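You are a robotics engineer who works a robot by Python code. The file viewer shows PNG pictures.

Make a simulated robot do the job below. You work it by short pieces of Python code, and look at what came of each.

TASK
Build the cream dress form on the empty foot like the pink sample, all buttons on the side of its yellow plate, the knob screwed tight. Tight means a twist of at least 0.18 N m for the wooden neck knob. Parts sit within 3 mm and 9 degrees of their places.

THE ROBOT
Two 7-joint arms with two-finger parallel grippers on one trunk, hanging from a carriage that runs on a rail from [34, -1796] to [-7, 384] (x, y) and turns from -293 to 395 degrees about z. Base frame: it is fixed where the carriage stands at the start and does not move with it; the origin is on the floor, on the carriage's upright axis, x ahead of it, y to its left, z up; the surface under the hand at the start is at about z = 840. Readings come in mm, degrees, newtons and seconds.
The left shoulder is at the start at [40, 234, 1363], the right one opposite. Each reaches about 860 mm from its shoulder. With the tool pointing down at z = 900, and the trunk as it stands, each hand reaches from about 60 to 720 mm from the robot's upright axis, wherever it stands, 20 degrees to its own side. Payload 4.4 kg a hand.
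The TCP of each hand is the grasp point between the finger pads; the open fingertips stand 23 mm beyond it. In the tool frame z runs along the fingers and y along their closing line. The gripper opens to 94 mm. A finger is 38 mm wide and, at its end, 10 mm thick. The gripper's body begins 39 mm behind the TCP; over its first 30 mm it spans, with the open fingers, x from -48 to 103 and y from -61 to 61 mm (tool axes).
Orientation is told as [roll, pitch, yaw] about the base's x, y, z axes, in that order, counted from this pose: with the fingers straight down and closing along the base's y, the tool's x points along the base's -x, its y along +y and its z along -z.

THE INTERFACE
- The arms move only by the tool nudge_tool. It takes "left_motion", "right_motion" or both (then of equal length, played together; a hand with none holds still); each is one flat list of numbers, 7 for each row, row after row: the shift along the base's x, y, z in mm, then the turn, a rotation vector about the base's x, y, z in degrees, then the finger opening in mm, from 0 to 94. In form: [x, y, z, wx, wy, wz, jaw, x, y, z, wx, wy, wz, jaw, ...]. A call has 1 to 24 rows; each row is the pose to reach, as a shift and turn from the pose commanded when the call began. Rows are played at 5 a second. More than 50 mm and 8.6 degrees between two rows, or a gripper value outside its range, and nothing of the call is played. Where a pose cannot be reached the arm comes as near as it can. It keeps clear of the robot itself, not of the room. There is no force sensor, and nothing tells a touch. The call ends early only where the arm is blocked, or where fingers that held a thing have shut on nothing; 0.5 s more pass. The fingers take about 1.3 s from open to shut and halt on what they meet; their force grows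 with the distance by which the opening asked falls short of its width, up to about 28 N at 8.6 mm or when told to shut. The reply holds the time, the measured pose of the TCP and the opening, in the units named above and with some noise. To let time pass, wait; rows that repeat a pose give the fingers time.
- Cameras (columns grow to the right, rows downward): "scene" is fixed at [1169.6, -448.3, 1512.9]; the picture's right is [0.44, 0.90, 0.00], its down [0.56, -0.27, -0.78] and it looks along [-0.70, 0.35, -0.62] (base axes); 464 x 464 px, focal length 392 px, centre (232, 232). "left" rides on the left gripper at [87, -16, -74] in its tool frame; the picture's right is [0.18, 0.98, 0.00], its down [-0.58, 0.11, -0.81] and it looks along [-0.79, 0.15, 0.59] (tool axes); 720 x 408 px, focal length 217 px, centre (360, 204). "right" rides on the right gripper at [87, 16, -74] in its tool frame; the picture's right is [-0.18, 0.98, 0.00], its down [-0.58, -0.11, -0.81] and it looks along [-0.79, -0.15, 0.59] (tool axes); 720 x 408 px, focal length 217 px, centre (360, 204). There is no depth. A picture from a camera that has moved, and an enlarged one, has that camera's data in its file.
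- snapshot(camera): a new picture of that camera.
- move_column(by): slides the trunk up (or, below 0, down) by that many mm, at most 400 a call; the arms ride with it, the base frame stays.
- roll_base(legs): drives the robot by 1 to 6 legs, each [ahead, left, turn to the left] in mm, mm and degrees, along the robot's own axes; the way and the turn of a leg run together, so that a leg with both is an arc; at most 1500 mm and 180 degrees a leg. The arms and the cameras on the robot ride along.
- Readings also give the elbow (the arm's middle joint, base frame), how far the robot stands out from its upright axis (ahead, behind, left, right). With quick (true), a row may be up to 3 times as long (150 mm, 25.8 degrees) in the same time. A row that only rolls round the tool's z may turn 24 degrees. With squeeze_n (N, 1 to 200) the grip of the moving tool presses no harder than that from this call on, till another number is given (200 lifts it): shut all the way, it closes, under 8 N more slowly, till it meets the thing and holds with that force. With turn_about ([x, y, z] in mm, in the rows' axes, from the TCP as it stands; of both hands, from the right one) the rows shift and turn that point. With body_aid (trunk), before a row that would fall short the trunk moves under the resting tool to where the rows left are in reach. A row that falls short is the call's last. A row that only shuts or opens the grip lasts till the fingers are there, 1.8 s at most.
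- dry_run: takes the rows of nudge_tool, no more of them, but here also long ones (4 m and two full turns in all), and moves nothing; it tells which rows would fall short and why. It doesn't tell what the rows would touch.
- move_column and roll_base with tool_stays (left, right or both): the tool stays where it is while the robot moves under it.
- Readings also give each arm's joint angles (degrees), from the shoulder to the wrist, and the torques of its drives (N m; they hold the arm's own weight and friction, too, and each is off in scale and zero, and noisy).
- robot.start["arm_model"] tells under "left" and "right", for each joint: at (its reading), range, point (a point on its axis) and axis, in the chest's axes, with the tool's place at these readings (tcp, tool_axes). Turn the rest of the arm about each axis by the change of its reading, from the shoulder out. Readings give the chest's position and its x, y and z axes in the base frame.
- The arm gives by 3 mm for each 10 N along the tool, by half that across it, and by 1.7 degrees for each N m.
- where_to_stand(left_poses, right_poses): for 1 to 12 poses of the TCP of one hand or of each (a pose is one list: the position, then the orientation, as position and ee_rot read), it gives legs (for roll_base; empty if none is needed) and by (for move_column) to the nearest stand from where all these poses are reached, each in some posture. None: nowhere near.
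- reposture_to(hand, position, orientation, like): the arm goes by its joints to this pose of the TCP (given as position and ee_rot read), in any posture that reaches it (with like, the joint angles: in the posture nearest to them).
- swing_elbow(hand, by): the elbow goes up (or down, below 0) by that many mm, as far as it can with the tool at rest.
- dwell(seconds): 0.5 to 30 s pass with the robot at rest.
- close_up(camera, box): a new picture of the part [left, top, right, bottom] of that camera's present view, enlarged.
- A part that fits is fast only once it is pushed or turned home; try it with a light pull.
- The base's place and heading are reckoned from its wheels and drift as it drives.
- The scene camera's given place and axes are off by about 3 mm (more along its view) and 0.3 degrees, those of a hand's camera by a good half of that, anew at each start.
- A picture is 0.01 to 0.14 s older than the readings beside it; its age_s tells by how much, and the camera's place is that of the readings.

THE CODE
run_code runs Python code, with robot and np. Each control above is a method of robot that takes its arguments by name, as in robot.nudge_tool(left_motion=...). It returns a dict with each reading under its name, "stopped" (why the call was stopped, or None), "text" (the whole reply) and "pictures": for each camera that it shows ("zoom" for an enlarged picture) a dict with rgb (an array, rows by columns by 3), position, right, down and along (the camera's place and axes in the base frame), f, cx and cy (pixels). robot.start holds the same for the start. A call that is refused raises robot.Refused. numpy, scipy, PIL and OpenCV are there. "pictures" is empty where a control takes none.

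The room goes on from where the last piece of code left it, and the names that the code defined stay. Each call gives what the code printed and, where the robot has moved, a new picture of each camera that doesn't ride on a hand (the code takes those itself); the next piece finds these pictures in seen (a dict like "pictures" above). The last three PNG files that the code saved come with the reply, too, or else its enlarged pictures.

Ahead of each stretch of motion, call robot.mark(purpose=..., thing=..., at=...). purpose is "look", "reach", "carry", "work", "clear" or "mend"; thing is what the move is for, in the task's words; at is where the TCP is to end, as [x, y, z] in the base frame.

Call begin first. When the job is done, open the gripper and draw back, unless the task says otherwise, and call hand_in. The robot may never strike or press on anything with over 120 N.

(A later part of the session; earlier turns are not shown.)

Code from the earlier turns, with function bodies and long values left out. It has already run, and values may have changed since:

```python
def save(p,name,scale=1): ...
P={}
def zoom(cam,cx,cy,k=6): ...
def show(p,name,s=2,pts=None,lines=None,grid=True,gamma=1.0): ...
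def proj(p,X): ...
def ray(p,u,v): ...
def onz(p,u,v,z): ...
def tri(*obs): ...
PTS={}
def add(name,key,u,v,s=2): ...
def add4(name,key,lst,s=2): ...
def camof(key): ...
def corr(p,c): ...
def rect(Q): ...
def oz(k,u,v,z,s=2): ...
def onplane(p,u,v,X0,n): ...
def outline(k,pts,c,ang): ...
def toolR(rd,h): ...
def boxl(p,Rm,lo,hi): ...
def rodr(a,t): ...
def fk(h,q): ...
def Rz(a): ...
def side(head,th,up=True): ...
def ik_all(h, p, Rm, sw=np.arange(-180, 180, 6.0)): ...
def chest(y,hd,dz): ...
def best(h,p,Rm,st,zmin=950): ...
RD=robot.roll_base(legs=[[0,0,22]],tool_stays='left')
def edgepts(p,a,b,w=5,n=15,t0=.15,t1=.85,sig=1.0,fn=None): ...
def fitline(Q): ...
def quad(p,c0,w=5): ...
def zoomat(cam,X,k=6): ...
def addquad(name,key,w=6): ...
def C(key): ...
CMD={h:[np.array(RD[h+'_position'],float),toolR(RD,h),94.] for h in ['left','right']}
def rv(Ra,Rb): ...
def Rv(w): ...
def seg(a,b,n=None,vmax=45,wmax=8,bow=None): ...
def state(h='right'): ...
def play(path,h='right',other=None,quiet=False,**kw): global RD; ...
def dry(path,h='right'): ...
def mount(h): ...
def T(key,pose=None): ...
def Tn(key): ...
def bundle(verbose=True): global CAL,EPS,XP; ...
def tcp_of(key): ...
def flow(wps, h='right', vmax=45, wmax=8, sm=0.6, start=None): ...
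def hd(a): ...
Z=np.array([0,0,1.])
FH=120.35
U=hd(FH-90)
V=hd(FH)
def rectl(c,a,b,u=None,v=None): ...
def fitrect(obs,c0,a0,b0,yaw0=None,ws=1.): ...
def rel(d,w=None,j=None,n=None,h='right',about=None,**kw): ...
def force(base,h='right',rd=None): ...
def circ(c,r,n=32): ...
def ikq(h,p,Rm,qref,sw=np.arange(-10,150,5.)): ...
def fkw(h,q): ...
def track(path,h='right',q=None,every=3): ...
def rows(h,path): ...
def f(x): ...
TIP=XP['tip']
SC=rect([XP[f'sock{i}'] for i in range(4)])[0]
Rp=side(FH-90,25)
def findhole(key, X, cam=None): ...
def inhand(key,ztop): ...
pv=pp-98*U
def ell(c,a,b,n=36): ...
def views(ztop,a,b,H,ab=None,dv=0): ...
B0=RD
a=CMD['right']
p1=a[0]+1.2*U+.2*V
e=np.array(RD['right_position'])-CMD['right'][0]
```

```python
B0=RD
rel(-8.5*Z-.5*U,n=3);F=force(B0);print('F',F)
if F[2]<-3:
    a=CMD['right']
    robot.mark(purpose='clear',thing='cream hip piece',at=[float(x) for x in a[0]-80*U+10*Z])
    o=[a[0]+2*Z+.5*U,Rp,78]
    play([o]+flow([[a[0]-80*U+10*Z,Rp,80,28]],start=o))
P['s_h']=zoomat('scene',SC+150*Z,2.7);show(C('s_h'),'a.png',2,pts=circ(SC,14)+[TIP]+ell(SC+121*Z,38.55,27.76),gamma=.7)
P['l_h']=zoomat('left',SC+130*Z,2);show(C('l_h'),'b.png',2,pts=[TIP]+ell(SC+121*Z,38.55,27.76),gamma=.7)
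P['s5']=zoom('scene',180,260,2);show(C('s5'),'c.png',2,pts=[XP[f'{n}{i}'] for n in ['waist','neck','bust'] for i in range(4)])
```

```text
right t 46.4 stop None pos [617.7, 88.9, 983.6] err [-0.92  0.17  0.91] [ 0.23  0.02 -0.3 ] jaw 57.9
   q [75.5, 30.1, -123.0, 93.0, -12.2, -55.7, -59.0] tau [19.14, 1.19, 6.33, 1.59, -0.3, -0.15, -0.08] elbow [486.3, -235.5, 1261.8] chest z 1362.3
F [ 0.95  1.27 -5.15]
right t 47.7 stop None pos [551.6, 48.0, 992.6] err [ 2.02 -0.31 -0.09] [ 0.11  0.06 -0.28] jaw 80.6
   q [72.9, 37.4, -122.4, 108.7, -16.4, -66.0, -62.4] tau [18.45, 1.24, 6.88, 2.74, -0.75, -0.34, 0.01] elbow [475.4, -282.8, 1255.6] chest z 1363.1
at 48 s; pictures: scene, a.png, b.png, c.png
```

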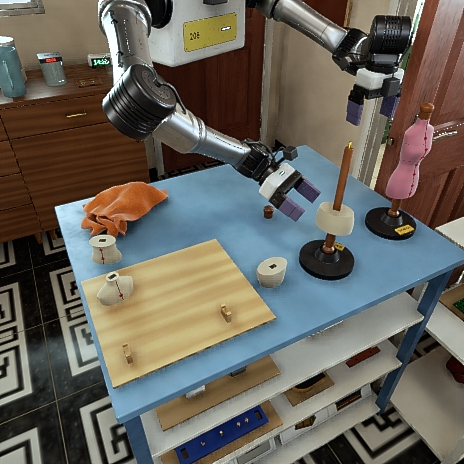

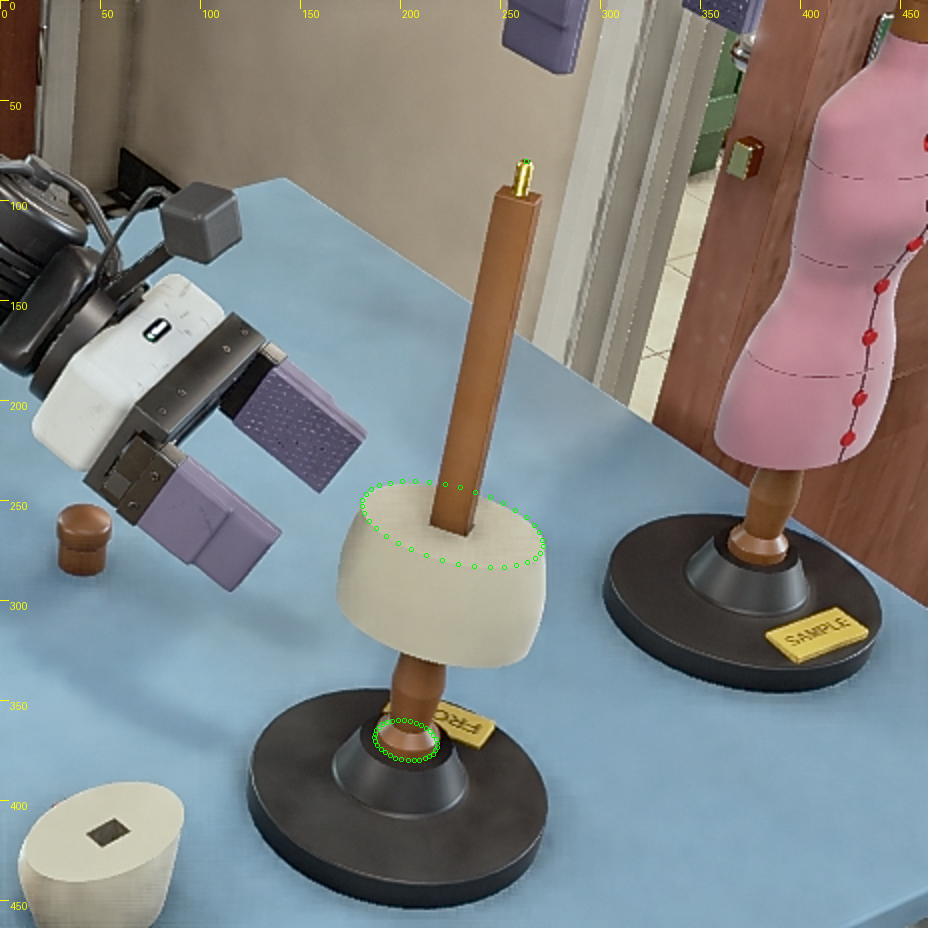

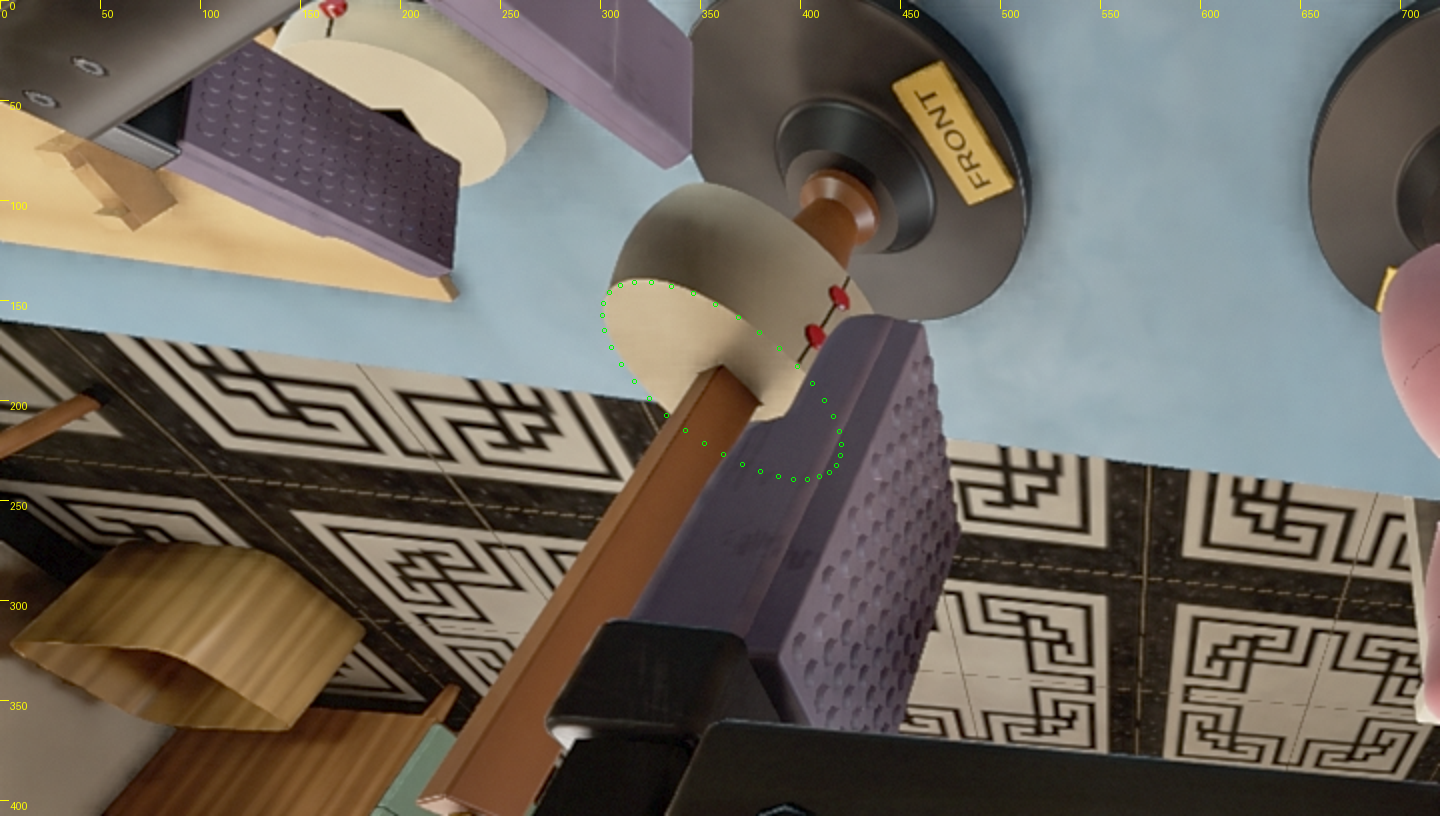

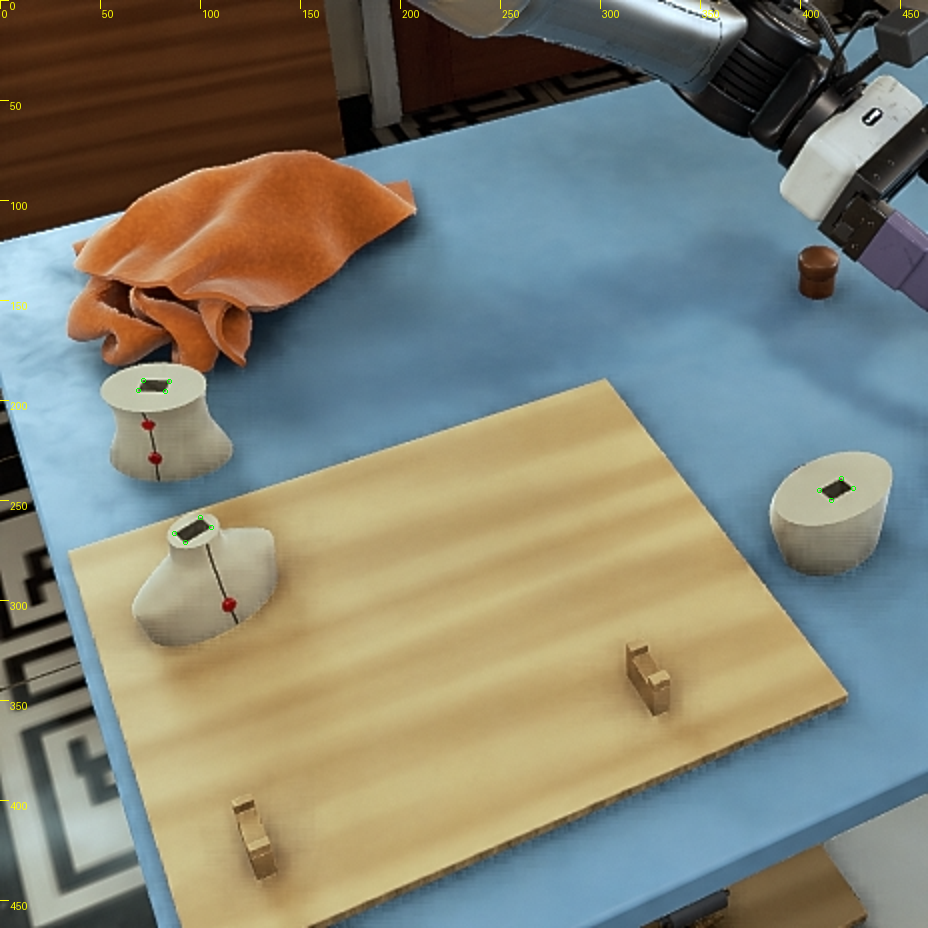

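```python
r_=rect([onz(C('s_waist'),*PTS[f'waist{i}'][0][1:],896) for i in range(4)]);print(r_)
WC=r_[0];wh=(r_[2]*2+r_[4]+90)/3-180;print(wh)
for q in [(418,50),(380,135),(345,200),(322,270),(306,338),(308,410),(328,472)]:
    X=onplane(C('r_neck3'),q[0]/2,q[1]/2,WC,hd(wh));print(round((X-WC)@hd(wh+90),1),round(X[2]-841,1))
for z in [860,875,890]: print('cloth overhang',oz('s_waist',707,120,z),oz('s_waist',780,125,z))
print(tri((C('s_waist'),700/2,292/2),(C('r2'),38/2,338/2)),tri((C('s_waist'),707/2,120/2),(C('r2'),24/2,432/2)))
Rw=side(wh,27);pw=WC-7*hd(wh);pw[2]=878
prew=[pw+35*Z-25*hd(wh),side(wh,33),74]
wps=[[np.array([500,-130,985.]),side(-25,35),78],[np.array([420,-310,945.]),side(-85,38),74],prew]
nxt=[[pw,Rw,74],[pw+22*Z+[5,0,0],side(wh+5,28),74],[np.array([440,-290,960.]),side(-70,30),74],[np.array([522,-150,1060.]),side(-20,27),74],[pv,side(FH-90,27),74]]
track(flow(wps+nxt),every=3);dry(wps+nxt)
```

```text
(array([ 366.04, -398.68,  896.  ]), np.float64(16.72), np.float64(62.0), np.float64(10.77), np.float64(-28.41))
-118.13666666666666
26.7 0.8
24.3 11.9
22.0 20.2
20.8 29.0
20.3 37.4
21.4 46.1
24.0 53.6
cloth overhang [ 262.25 -320.97  860.  ] [ 271.59 -306.27  860.  ]
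cloth overhang [ 283.09 -323.9   875.  ] [ 292.21 -309.54  875.  ]
cloth overhang [ 303.92 -326.84  890.  ] [ 312.83 -312.82  890.  ]
(array([ 340.16, -345.55,  862.85]), array([9.15, 9.15])) (array([ 350.96, -340.72,  912.42]), array([12.24, 12.24]))
0 [543.  23. 992.] [  73.   38. -124.  112.  -13.  -74.  -60.] [ 474. -289. 1256.] 110.0 23
3 [522. -51. 988.] [  73.   41. -125.  118.   -0.  -92.  -50.] [ 470. -306. 1257.] 110.0 22
6 [ 500. -126.  984.] [  72.   45. -124.  120.   15. -103.  -37.] [ 462. -331. 1258.] 110.0 12
9 [ 470. -197.  970.] [  68.   50. -122.  120.   27. -109.  -22.] [ 444. -364. 1249.] 110.0 6
12 [ 439. -267.  954.] [  60.   58. -114.  118.   38. -110.  -10.] [ 411. -413. 1241.] 110.0 5
15 [ 409. -327.  936.] [  47.   65.  -99.  113.   48. -110.   -1.] [ 371. -453. 1231.] 110.0 5
18 [ 381. -372.  906.] [  39.   66.  -93.  102.   60. -107.    7.] [ 352. -464. 1220.] 115.0 8
21 [ 390. -368.  914.] [  41.   64.  -97.  105.   51. -111.    2.] [ 358. -457. 1217.] 115.0 4
24 [ 426. -312.  947.] [  58.   60. -115.  114.   41. -114.   -5.] [ 401. -423. 1238.] 115.0 1
27 [ 463. -251.  988.] [  75.   52. -132.  121.   33. -113.  -12.] [ 448. -374. 1279.] 120.0 2
30 [ 502. -185. 1035.] [  84.   48. -136.  127.   20. -110.  -28.] [ 467. -349. 1314.] 120.0 5
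33 [ 524. -108. 1092.] [  94.   45. -138.  132.   12. -101.  -43.] [ 478. -331. 1360.] 120.0 9
36 [ 529.  -19. 1161.] [ 105.   42. -136.  135.   10.  -84.  -56.] [ 480. -309. 1420.] 120.0 9
38 [ 533.   40. 1207.] [ 112.   40. -133.  133.   12.  -68.  -64.] [ 475. -300. 1457.] 120.0 11
every row is in reach
at 48 s; pictures: scene
```

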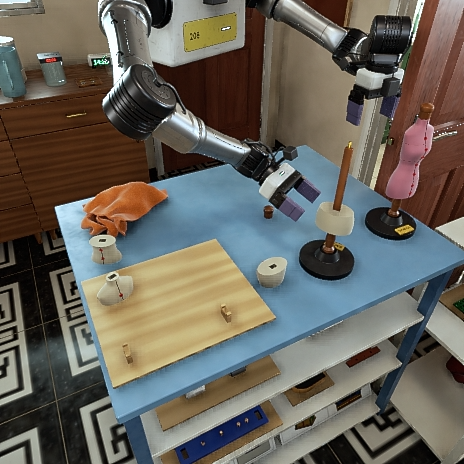

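```python
robot.mark(purpose='reach',thing='cream waist piece',at=[float(x) for x in pw])
play(flow(wps))
P['r6']=robot.snapshot(camera='right')['pictures']['right'];show(C('r6'),'a.png',2,pts=rectl(WC,16.6,10.6,hd(wh),hd(wh+90)))
P['r_w']=zoomat('right',WC,3);show(C('r_w'),'b.png',2,pts=rectl(WC,16.6,10.6,hd(wh),hd(wh+90)))
P['s_w']=zoomat('scene',WC+[10,30,20],4);show(C('s_w'),'c.png',2,pts=rectl(WC,16.6,10.6,hd(wh),hd(wh+90)),gamma=.8)
```

```text
right t 52.1 stop None pos [381.9, -371.3, 912.4] err [ 0.77 -0.83 -0.6 ] [-0.05 -0.1  -0.1 ] jaw 74.3
   q [36.3, 66.7, -88.2, 102.7, 61.0, -107.2, 7.8] tau [9.64, 11.28, 4.98, 3.24, 0.0, -0.92, -0.08] elbow [347.7, -468.7, 1217.0] chest z 1362.9
at 52 s; pictures: scene, a.png, b.png, c.png
```

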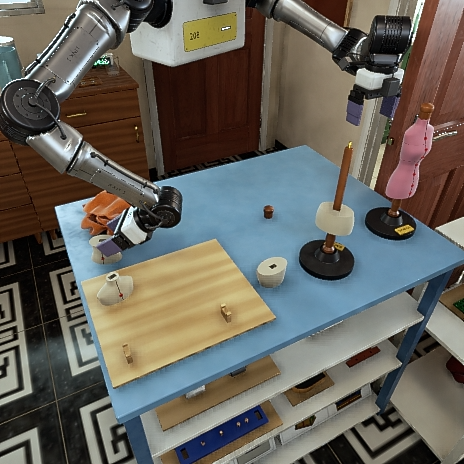

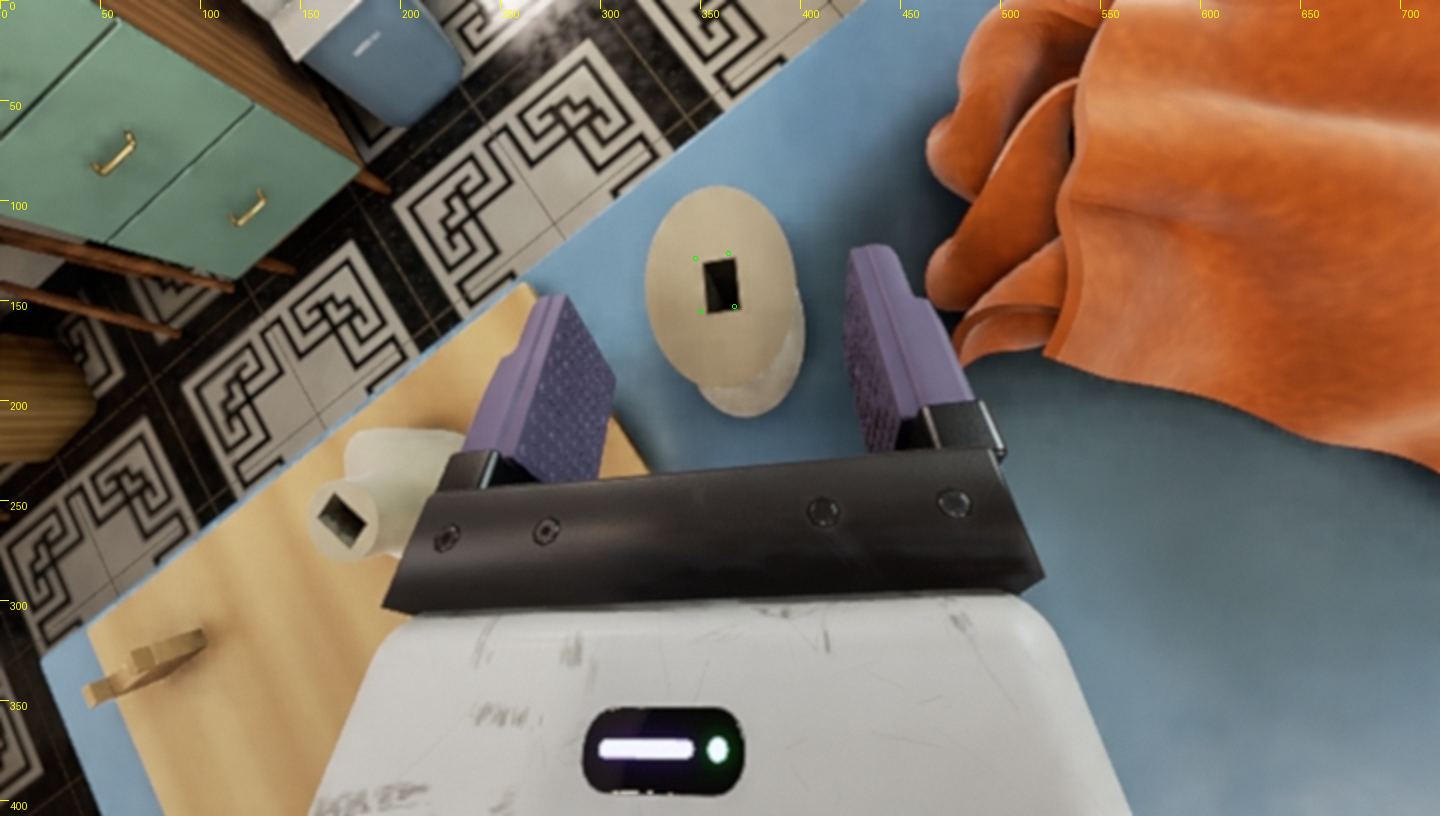

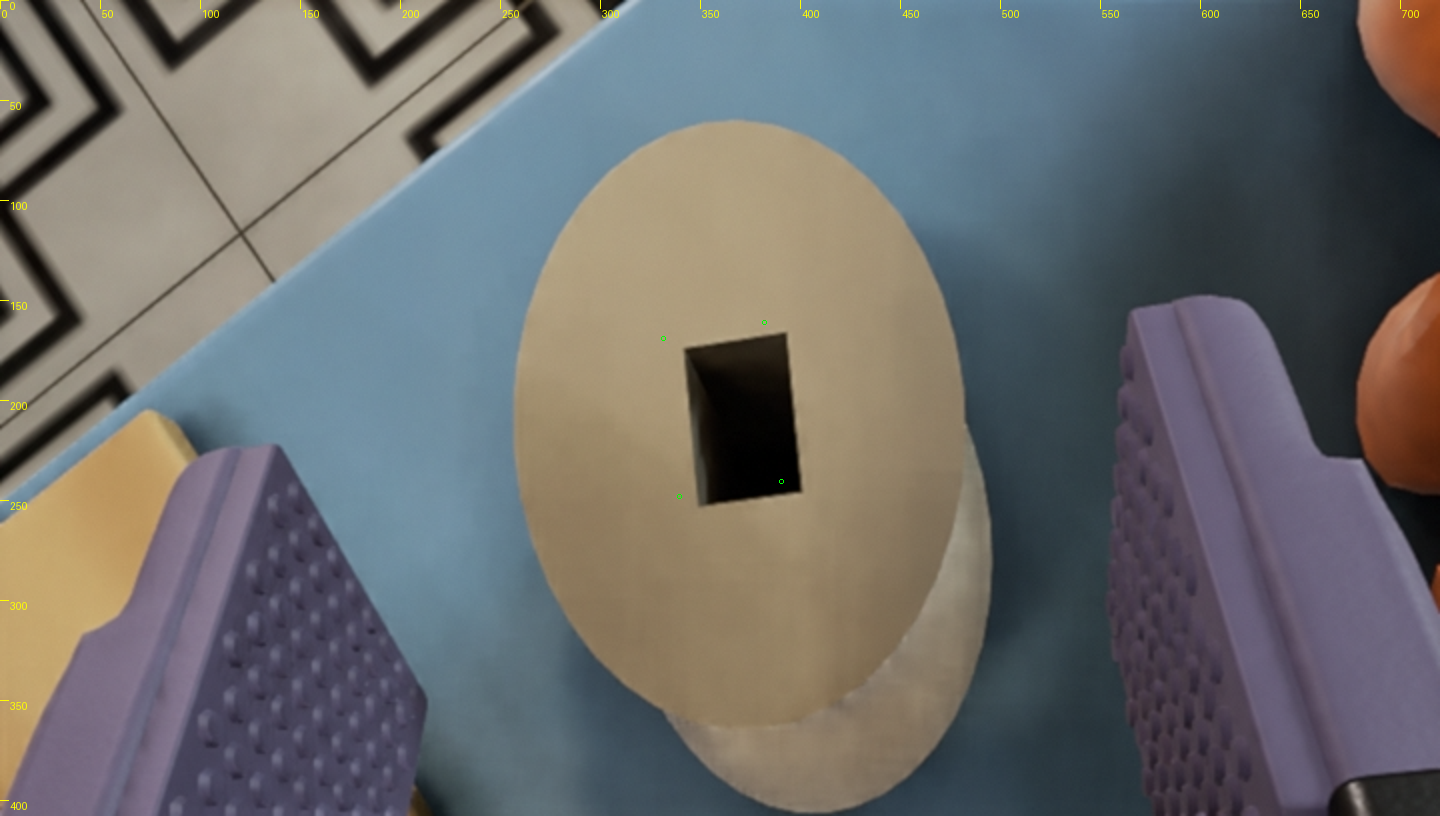

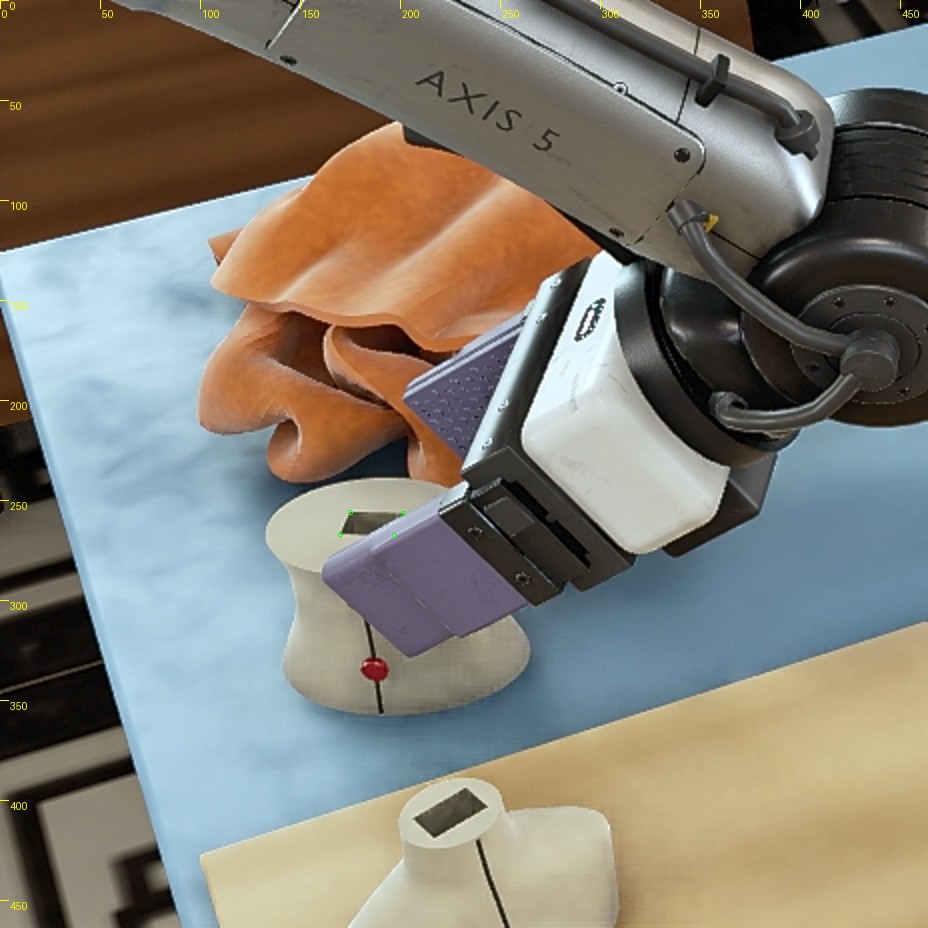

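```python
t=T('r_w',[CMD['right'][0]-[0,0,.4],CMD['right'][1]]);c=findhole('r_w',WC,t);r_=rect([onz(t,*q,895.7) for q in c]);print(r_)
WC=r_[0];wh=(r_[2]*2+(r_[4]+90-360))/3;print(wh)
assert abs(wh+118)<3
Rw=side(wh,27);pw=WC-7*hd(wh);pw[2]=878
play(flow([[pw+14*Z-8*hd(wh),side(wh,28.5),72,18],[pw,Rw,70,10]]))
LV=side(0,27)
P['r_g0']=zoom('right',355,152,2.2)
play([[pw,Rw,0]])
P['r_g1']=zoom('right',355,152,2.2);P['s_g1']=zoomat('scene',WC-15*Z,6)
print(inhand('r_g0',17.7),inhand('r_g1',17.7))
for k,n in [('r_g0','a'),('r_g1','b'),('s_g1','c')]: show(C(k),n+'.png',2,pts=rectl(WC,16.6,10.6,hd(wh),hd(wh+90)))
```

```text
(array([ 363.98, -397.21,  895.7 ]), np.float64(16.75), np.float64(-118.47), np.float64(10.75), np.float64(151.77))
-118.38999999999999
right t 53.1 stop None pos [369.0, -391.8, 877.6] err [ 1.69 -0.75 -0.4 ] [0.17 0.11 0.03] jaw 71.3
   q [33.3, 62.9, -90.4, 94.8, 59.6, -106.9, 6.7] tau [9.05, 11.65, 4.43, 2.99, -0.02, -0.81, -0.03] elbow [343.9, -455.8, 1195.7] chest z 1362.9
right t 54.5 stop None pos [369.0, -391.7, 877.6] err [ 1.69 -0.65 -0.4 ] [0.17 0.11 0.03] jaw 47.5
   q [33.3, 62.9, -90.4, 94.9, 59.6, -106.9, 6.7] tau [8.76, 11.73, 4.21, 2.64, 0.05, -0.91, -0.05] elbow [343.9, -455.8, 1195.7] chest z 1362.9
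(array([ 8.52,  1.13, 17.7 ]), np.float64(16.84), np.float64(-0.28), np.float64(10.87), np.float64(-89.98)) (array([ 8.65, -0.11, 17.7 ]), np.float64(16.87), np.float64(-0.35), np.float64(10.85), np.float64(-90.04))
at 55 s; pictures: scene, a.png, b.png, c.png
```

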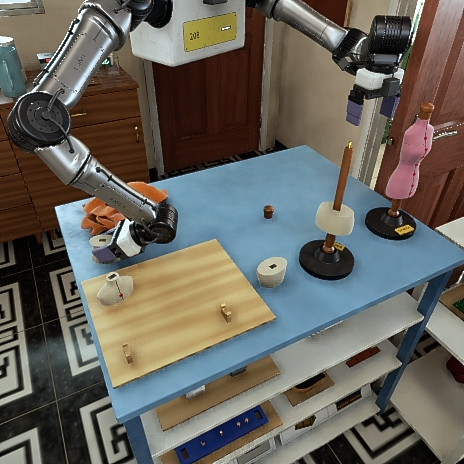

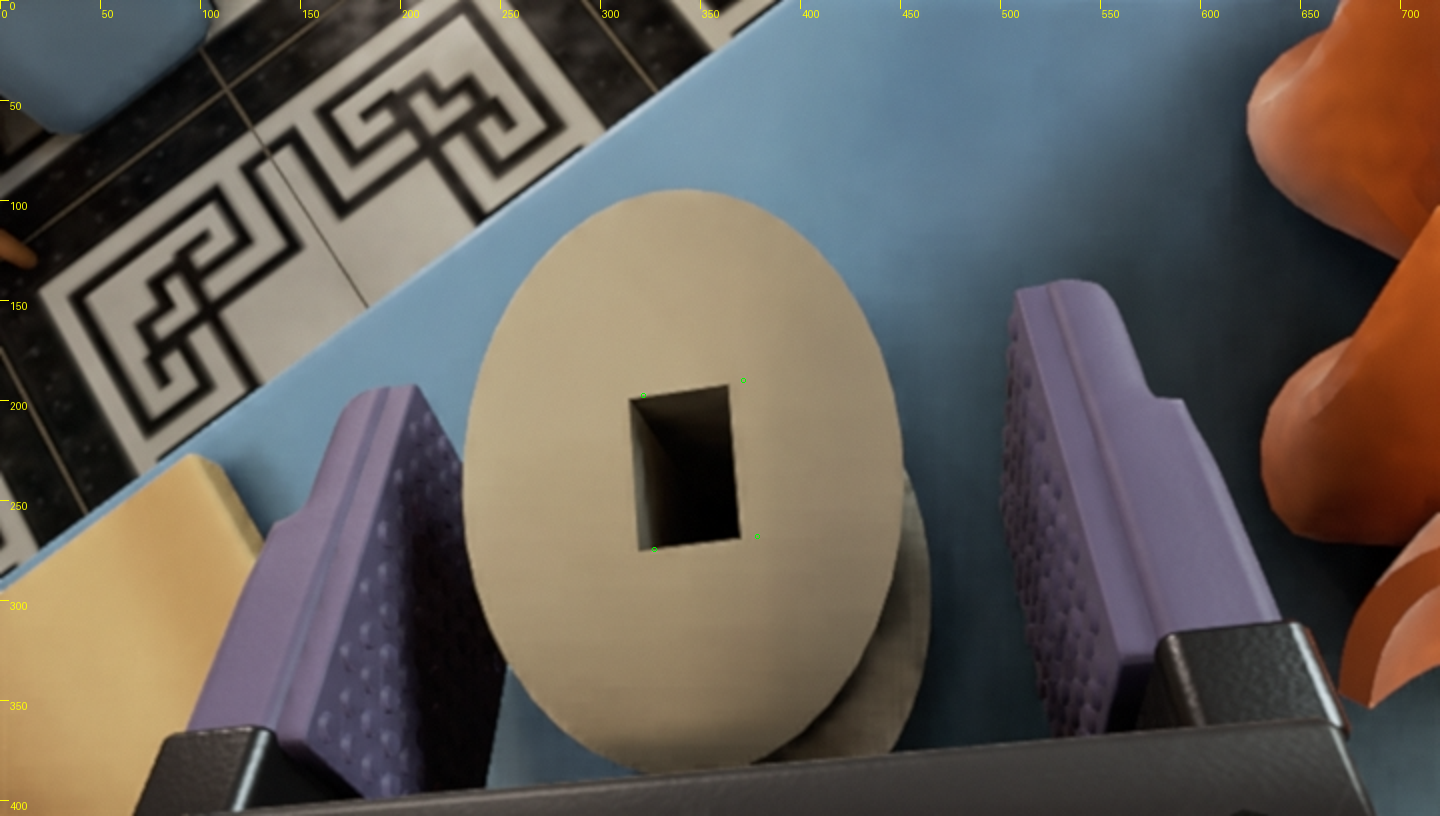

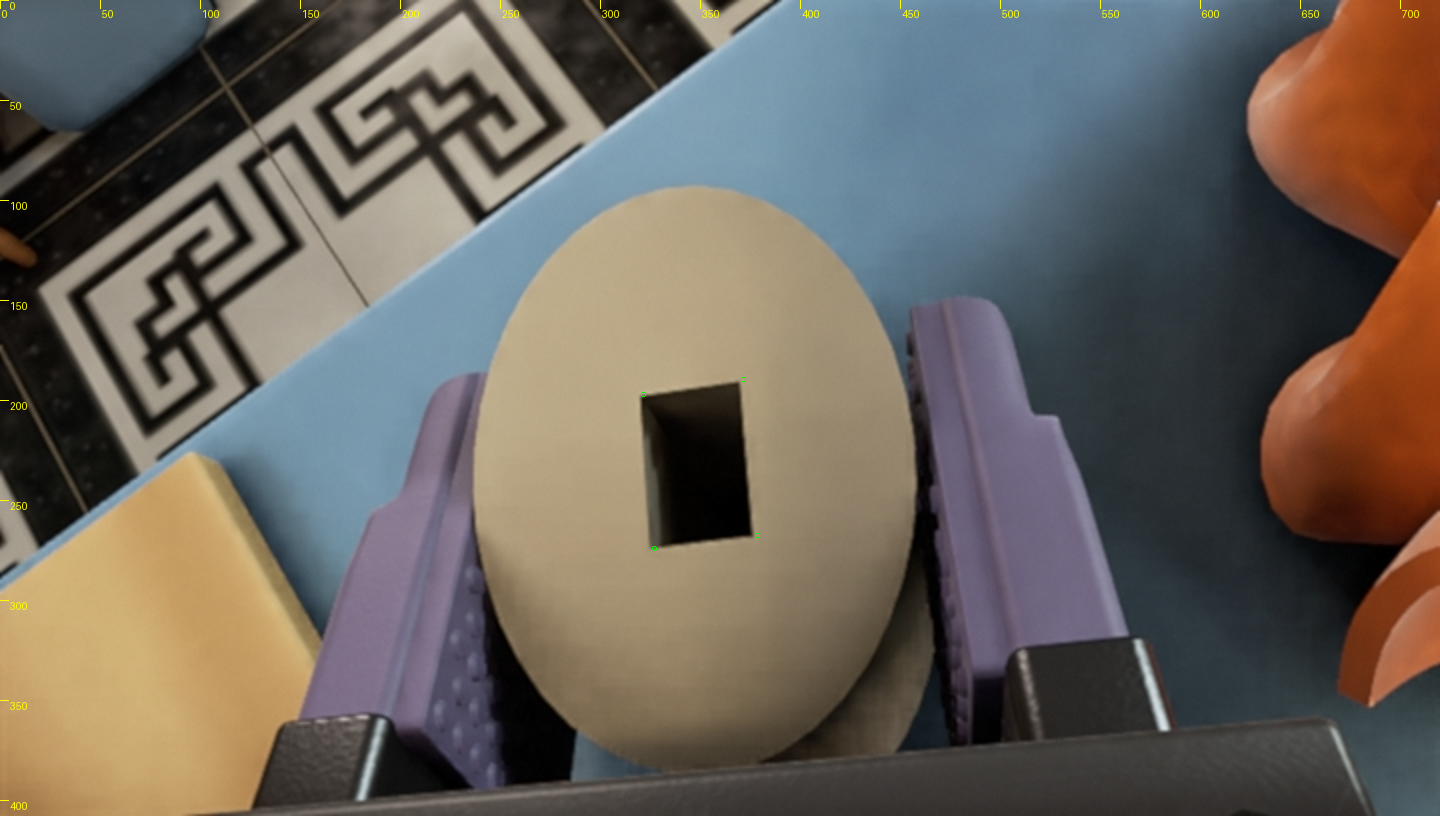

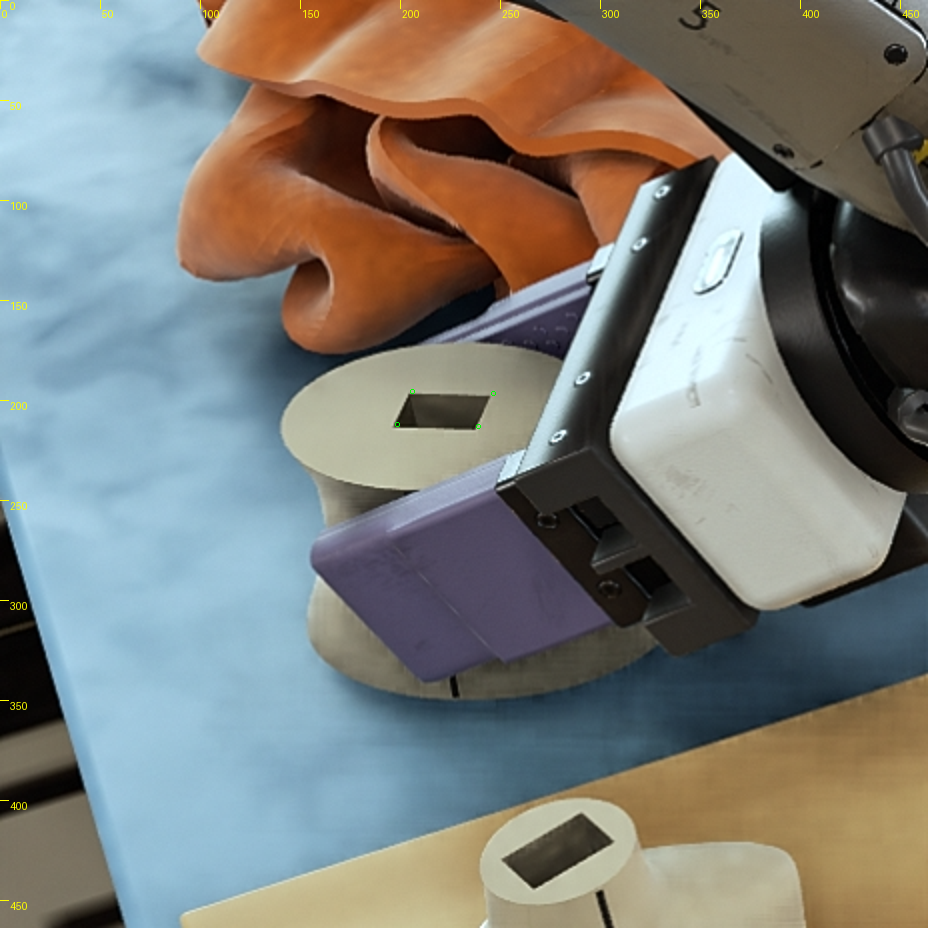

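```python
zt=18.3;H=55;off=inhand('r_g1',zt)[0];print(off)
TIPC=np.array([623.8,92.65,TIP[2]])
Rp=side(FH-90+.5,27);pp=TIPC-off[0]*U-off[1]*V+Z*(6+H-zt)
robot.mark(purpose='carry',thing='cream waist piece',at=[float(pp[0]),float(pp[1]),1039.])
nxt=[[pw+22*Z+[5,0,0],side(wh+5,28),0,14],[np.array([440,-290,960.]),side(-70,30),0],[np.array([522,-150,1060.]),side(-20,27),0],[pp-80*U-25*V+14*Z,side(25,27),0],[pp+10*Z-8*U,Rp,0,30],[pp,Rp,0,8]]
play(flow(nxt))
P['r_g2']=zoom('right',355,152,2.2);print(inhand('r_g2',zt))
views(zt,32.2,23.7,H,(38.55,27.76),1.16)
```

```text
[ 8.43 -0.22 18.3 ]
right t 59.8 stop None pos [617.9, 87.5, 1208.7] err [ 1.49 -1.08  0.11] [-0.19  0.23 -0.24] jaw 47.5
   q [102.6, 38.4, -119.9, 114.0, 18.6, -57.4, -77.8] tau [20.85, -1.16, 8.86, -0.2, -0.72, -0.31, -0.02] elbow [486.7, -285.3, 1415.7] chest z 1362.6
(array([ 8.33, -0.24, 18.3 ]), np.float64(16.74), np.float64(-0.15), np.float64(10.79), np.float64(-89.6))
hole-tip by readings 1.2499598650468309 -2.3628239962561333 bottom above shoulder 19.606553071049575
at 60 s; pictures: scene, a.png, b.png, c.png
```

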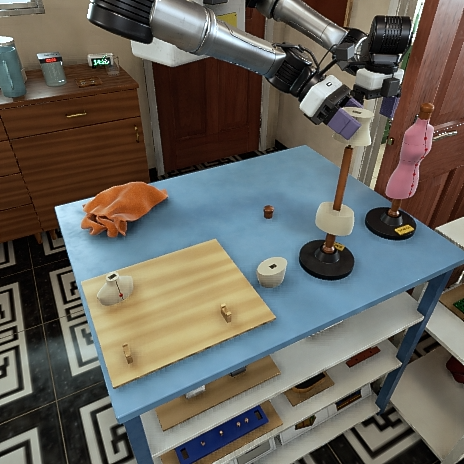

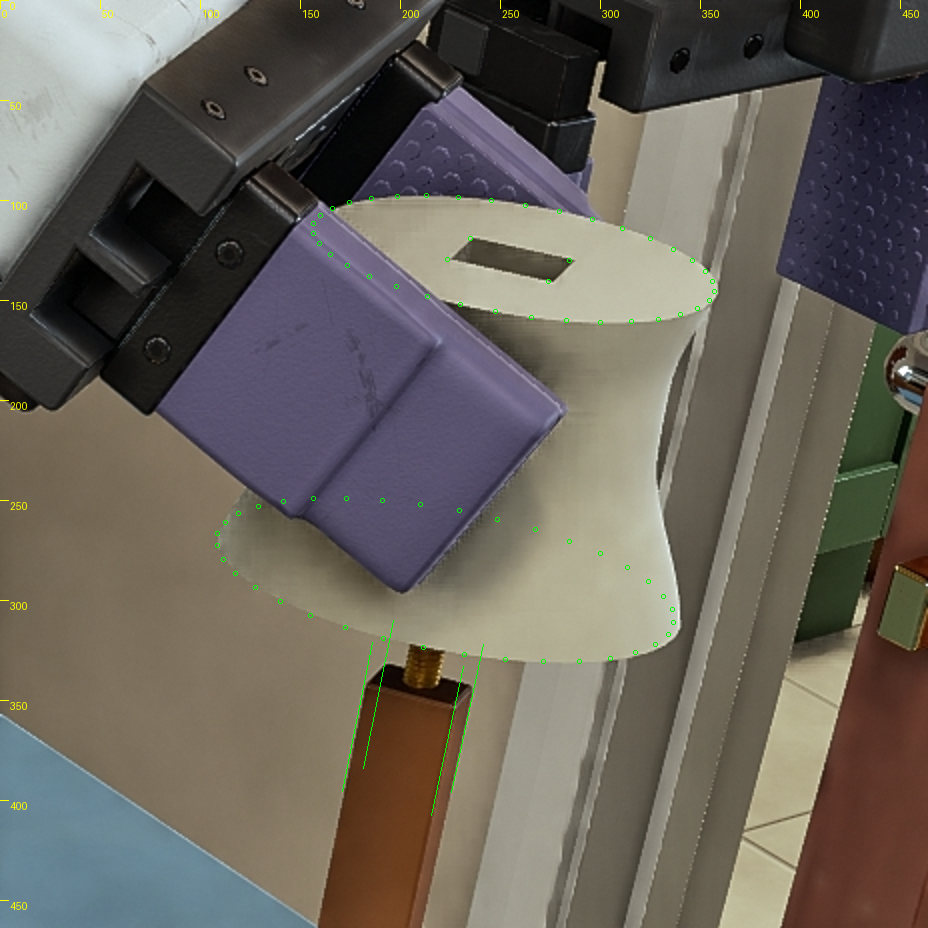

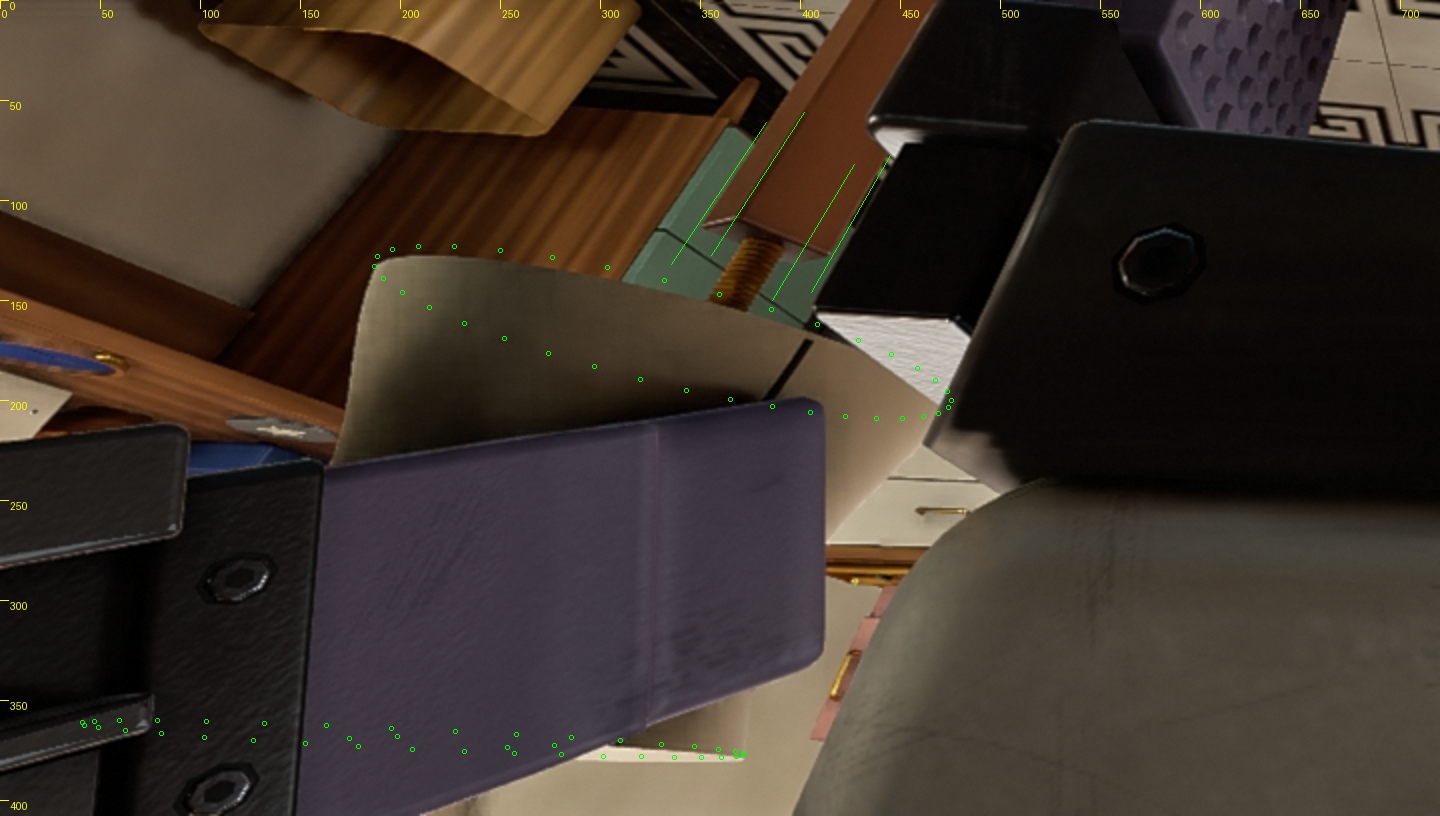

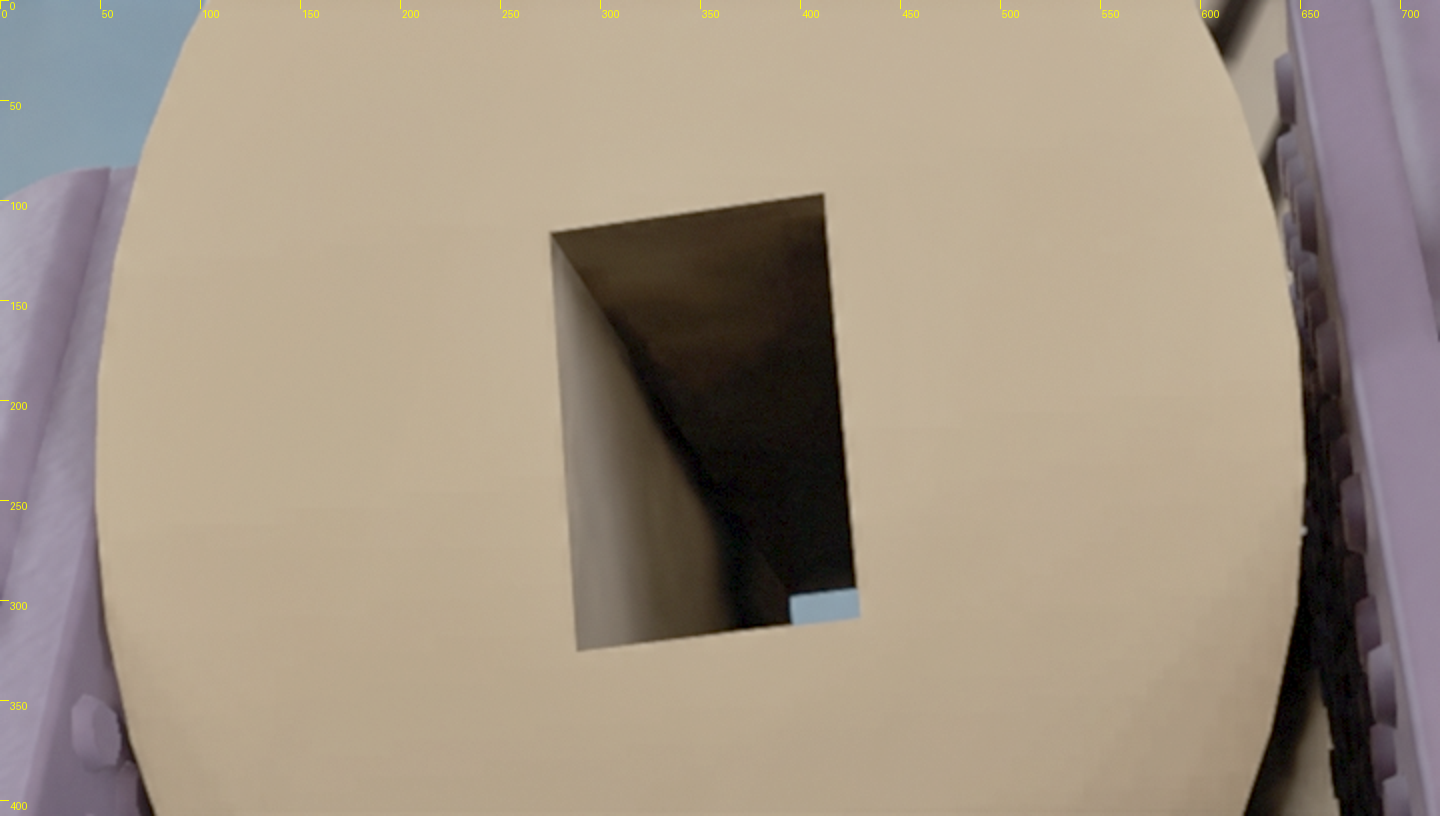

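```python
t=T('r_h',[np.zeros(3),LV]);print('hole bottom centre',onz(t,790/2,597/2,zt-H)-[8.4,5.4,0])
rel(-19*Z,n=4);B0=RD
views(zt,32.2,23.7,H,(38.55,27.76),1.16)
```

```text
hole bottom centre [  8.48   0.03 -36.7 ]
right t 61.0 stop None pos [617.1, 89.1, 1190.1] err [0.69 0.52 0.51] [-0.23  0.21 -0.43] jaw 47.5
   q [100.0, 38.1, -120.0, 113.3, 15.8, -57.8, -76.5] tau [20.55, -0.26, 8.63, 0.35, -0.88, -0.27, 0.03] elbow [489.5, -282.1, 1399.8] chest z 1362.6
hole-tip by readings 1.368045332433812 -0.5778713855709345 bottom above shoulder 1.0065530710494386
at 61 s; pictures: scene, a.png, b.png, c.png
```

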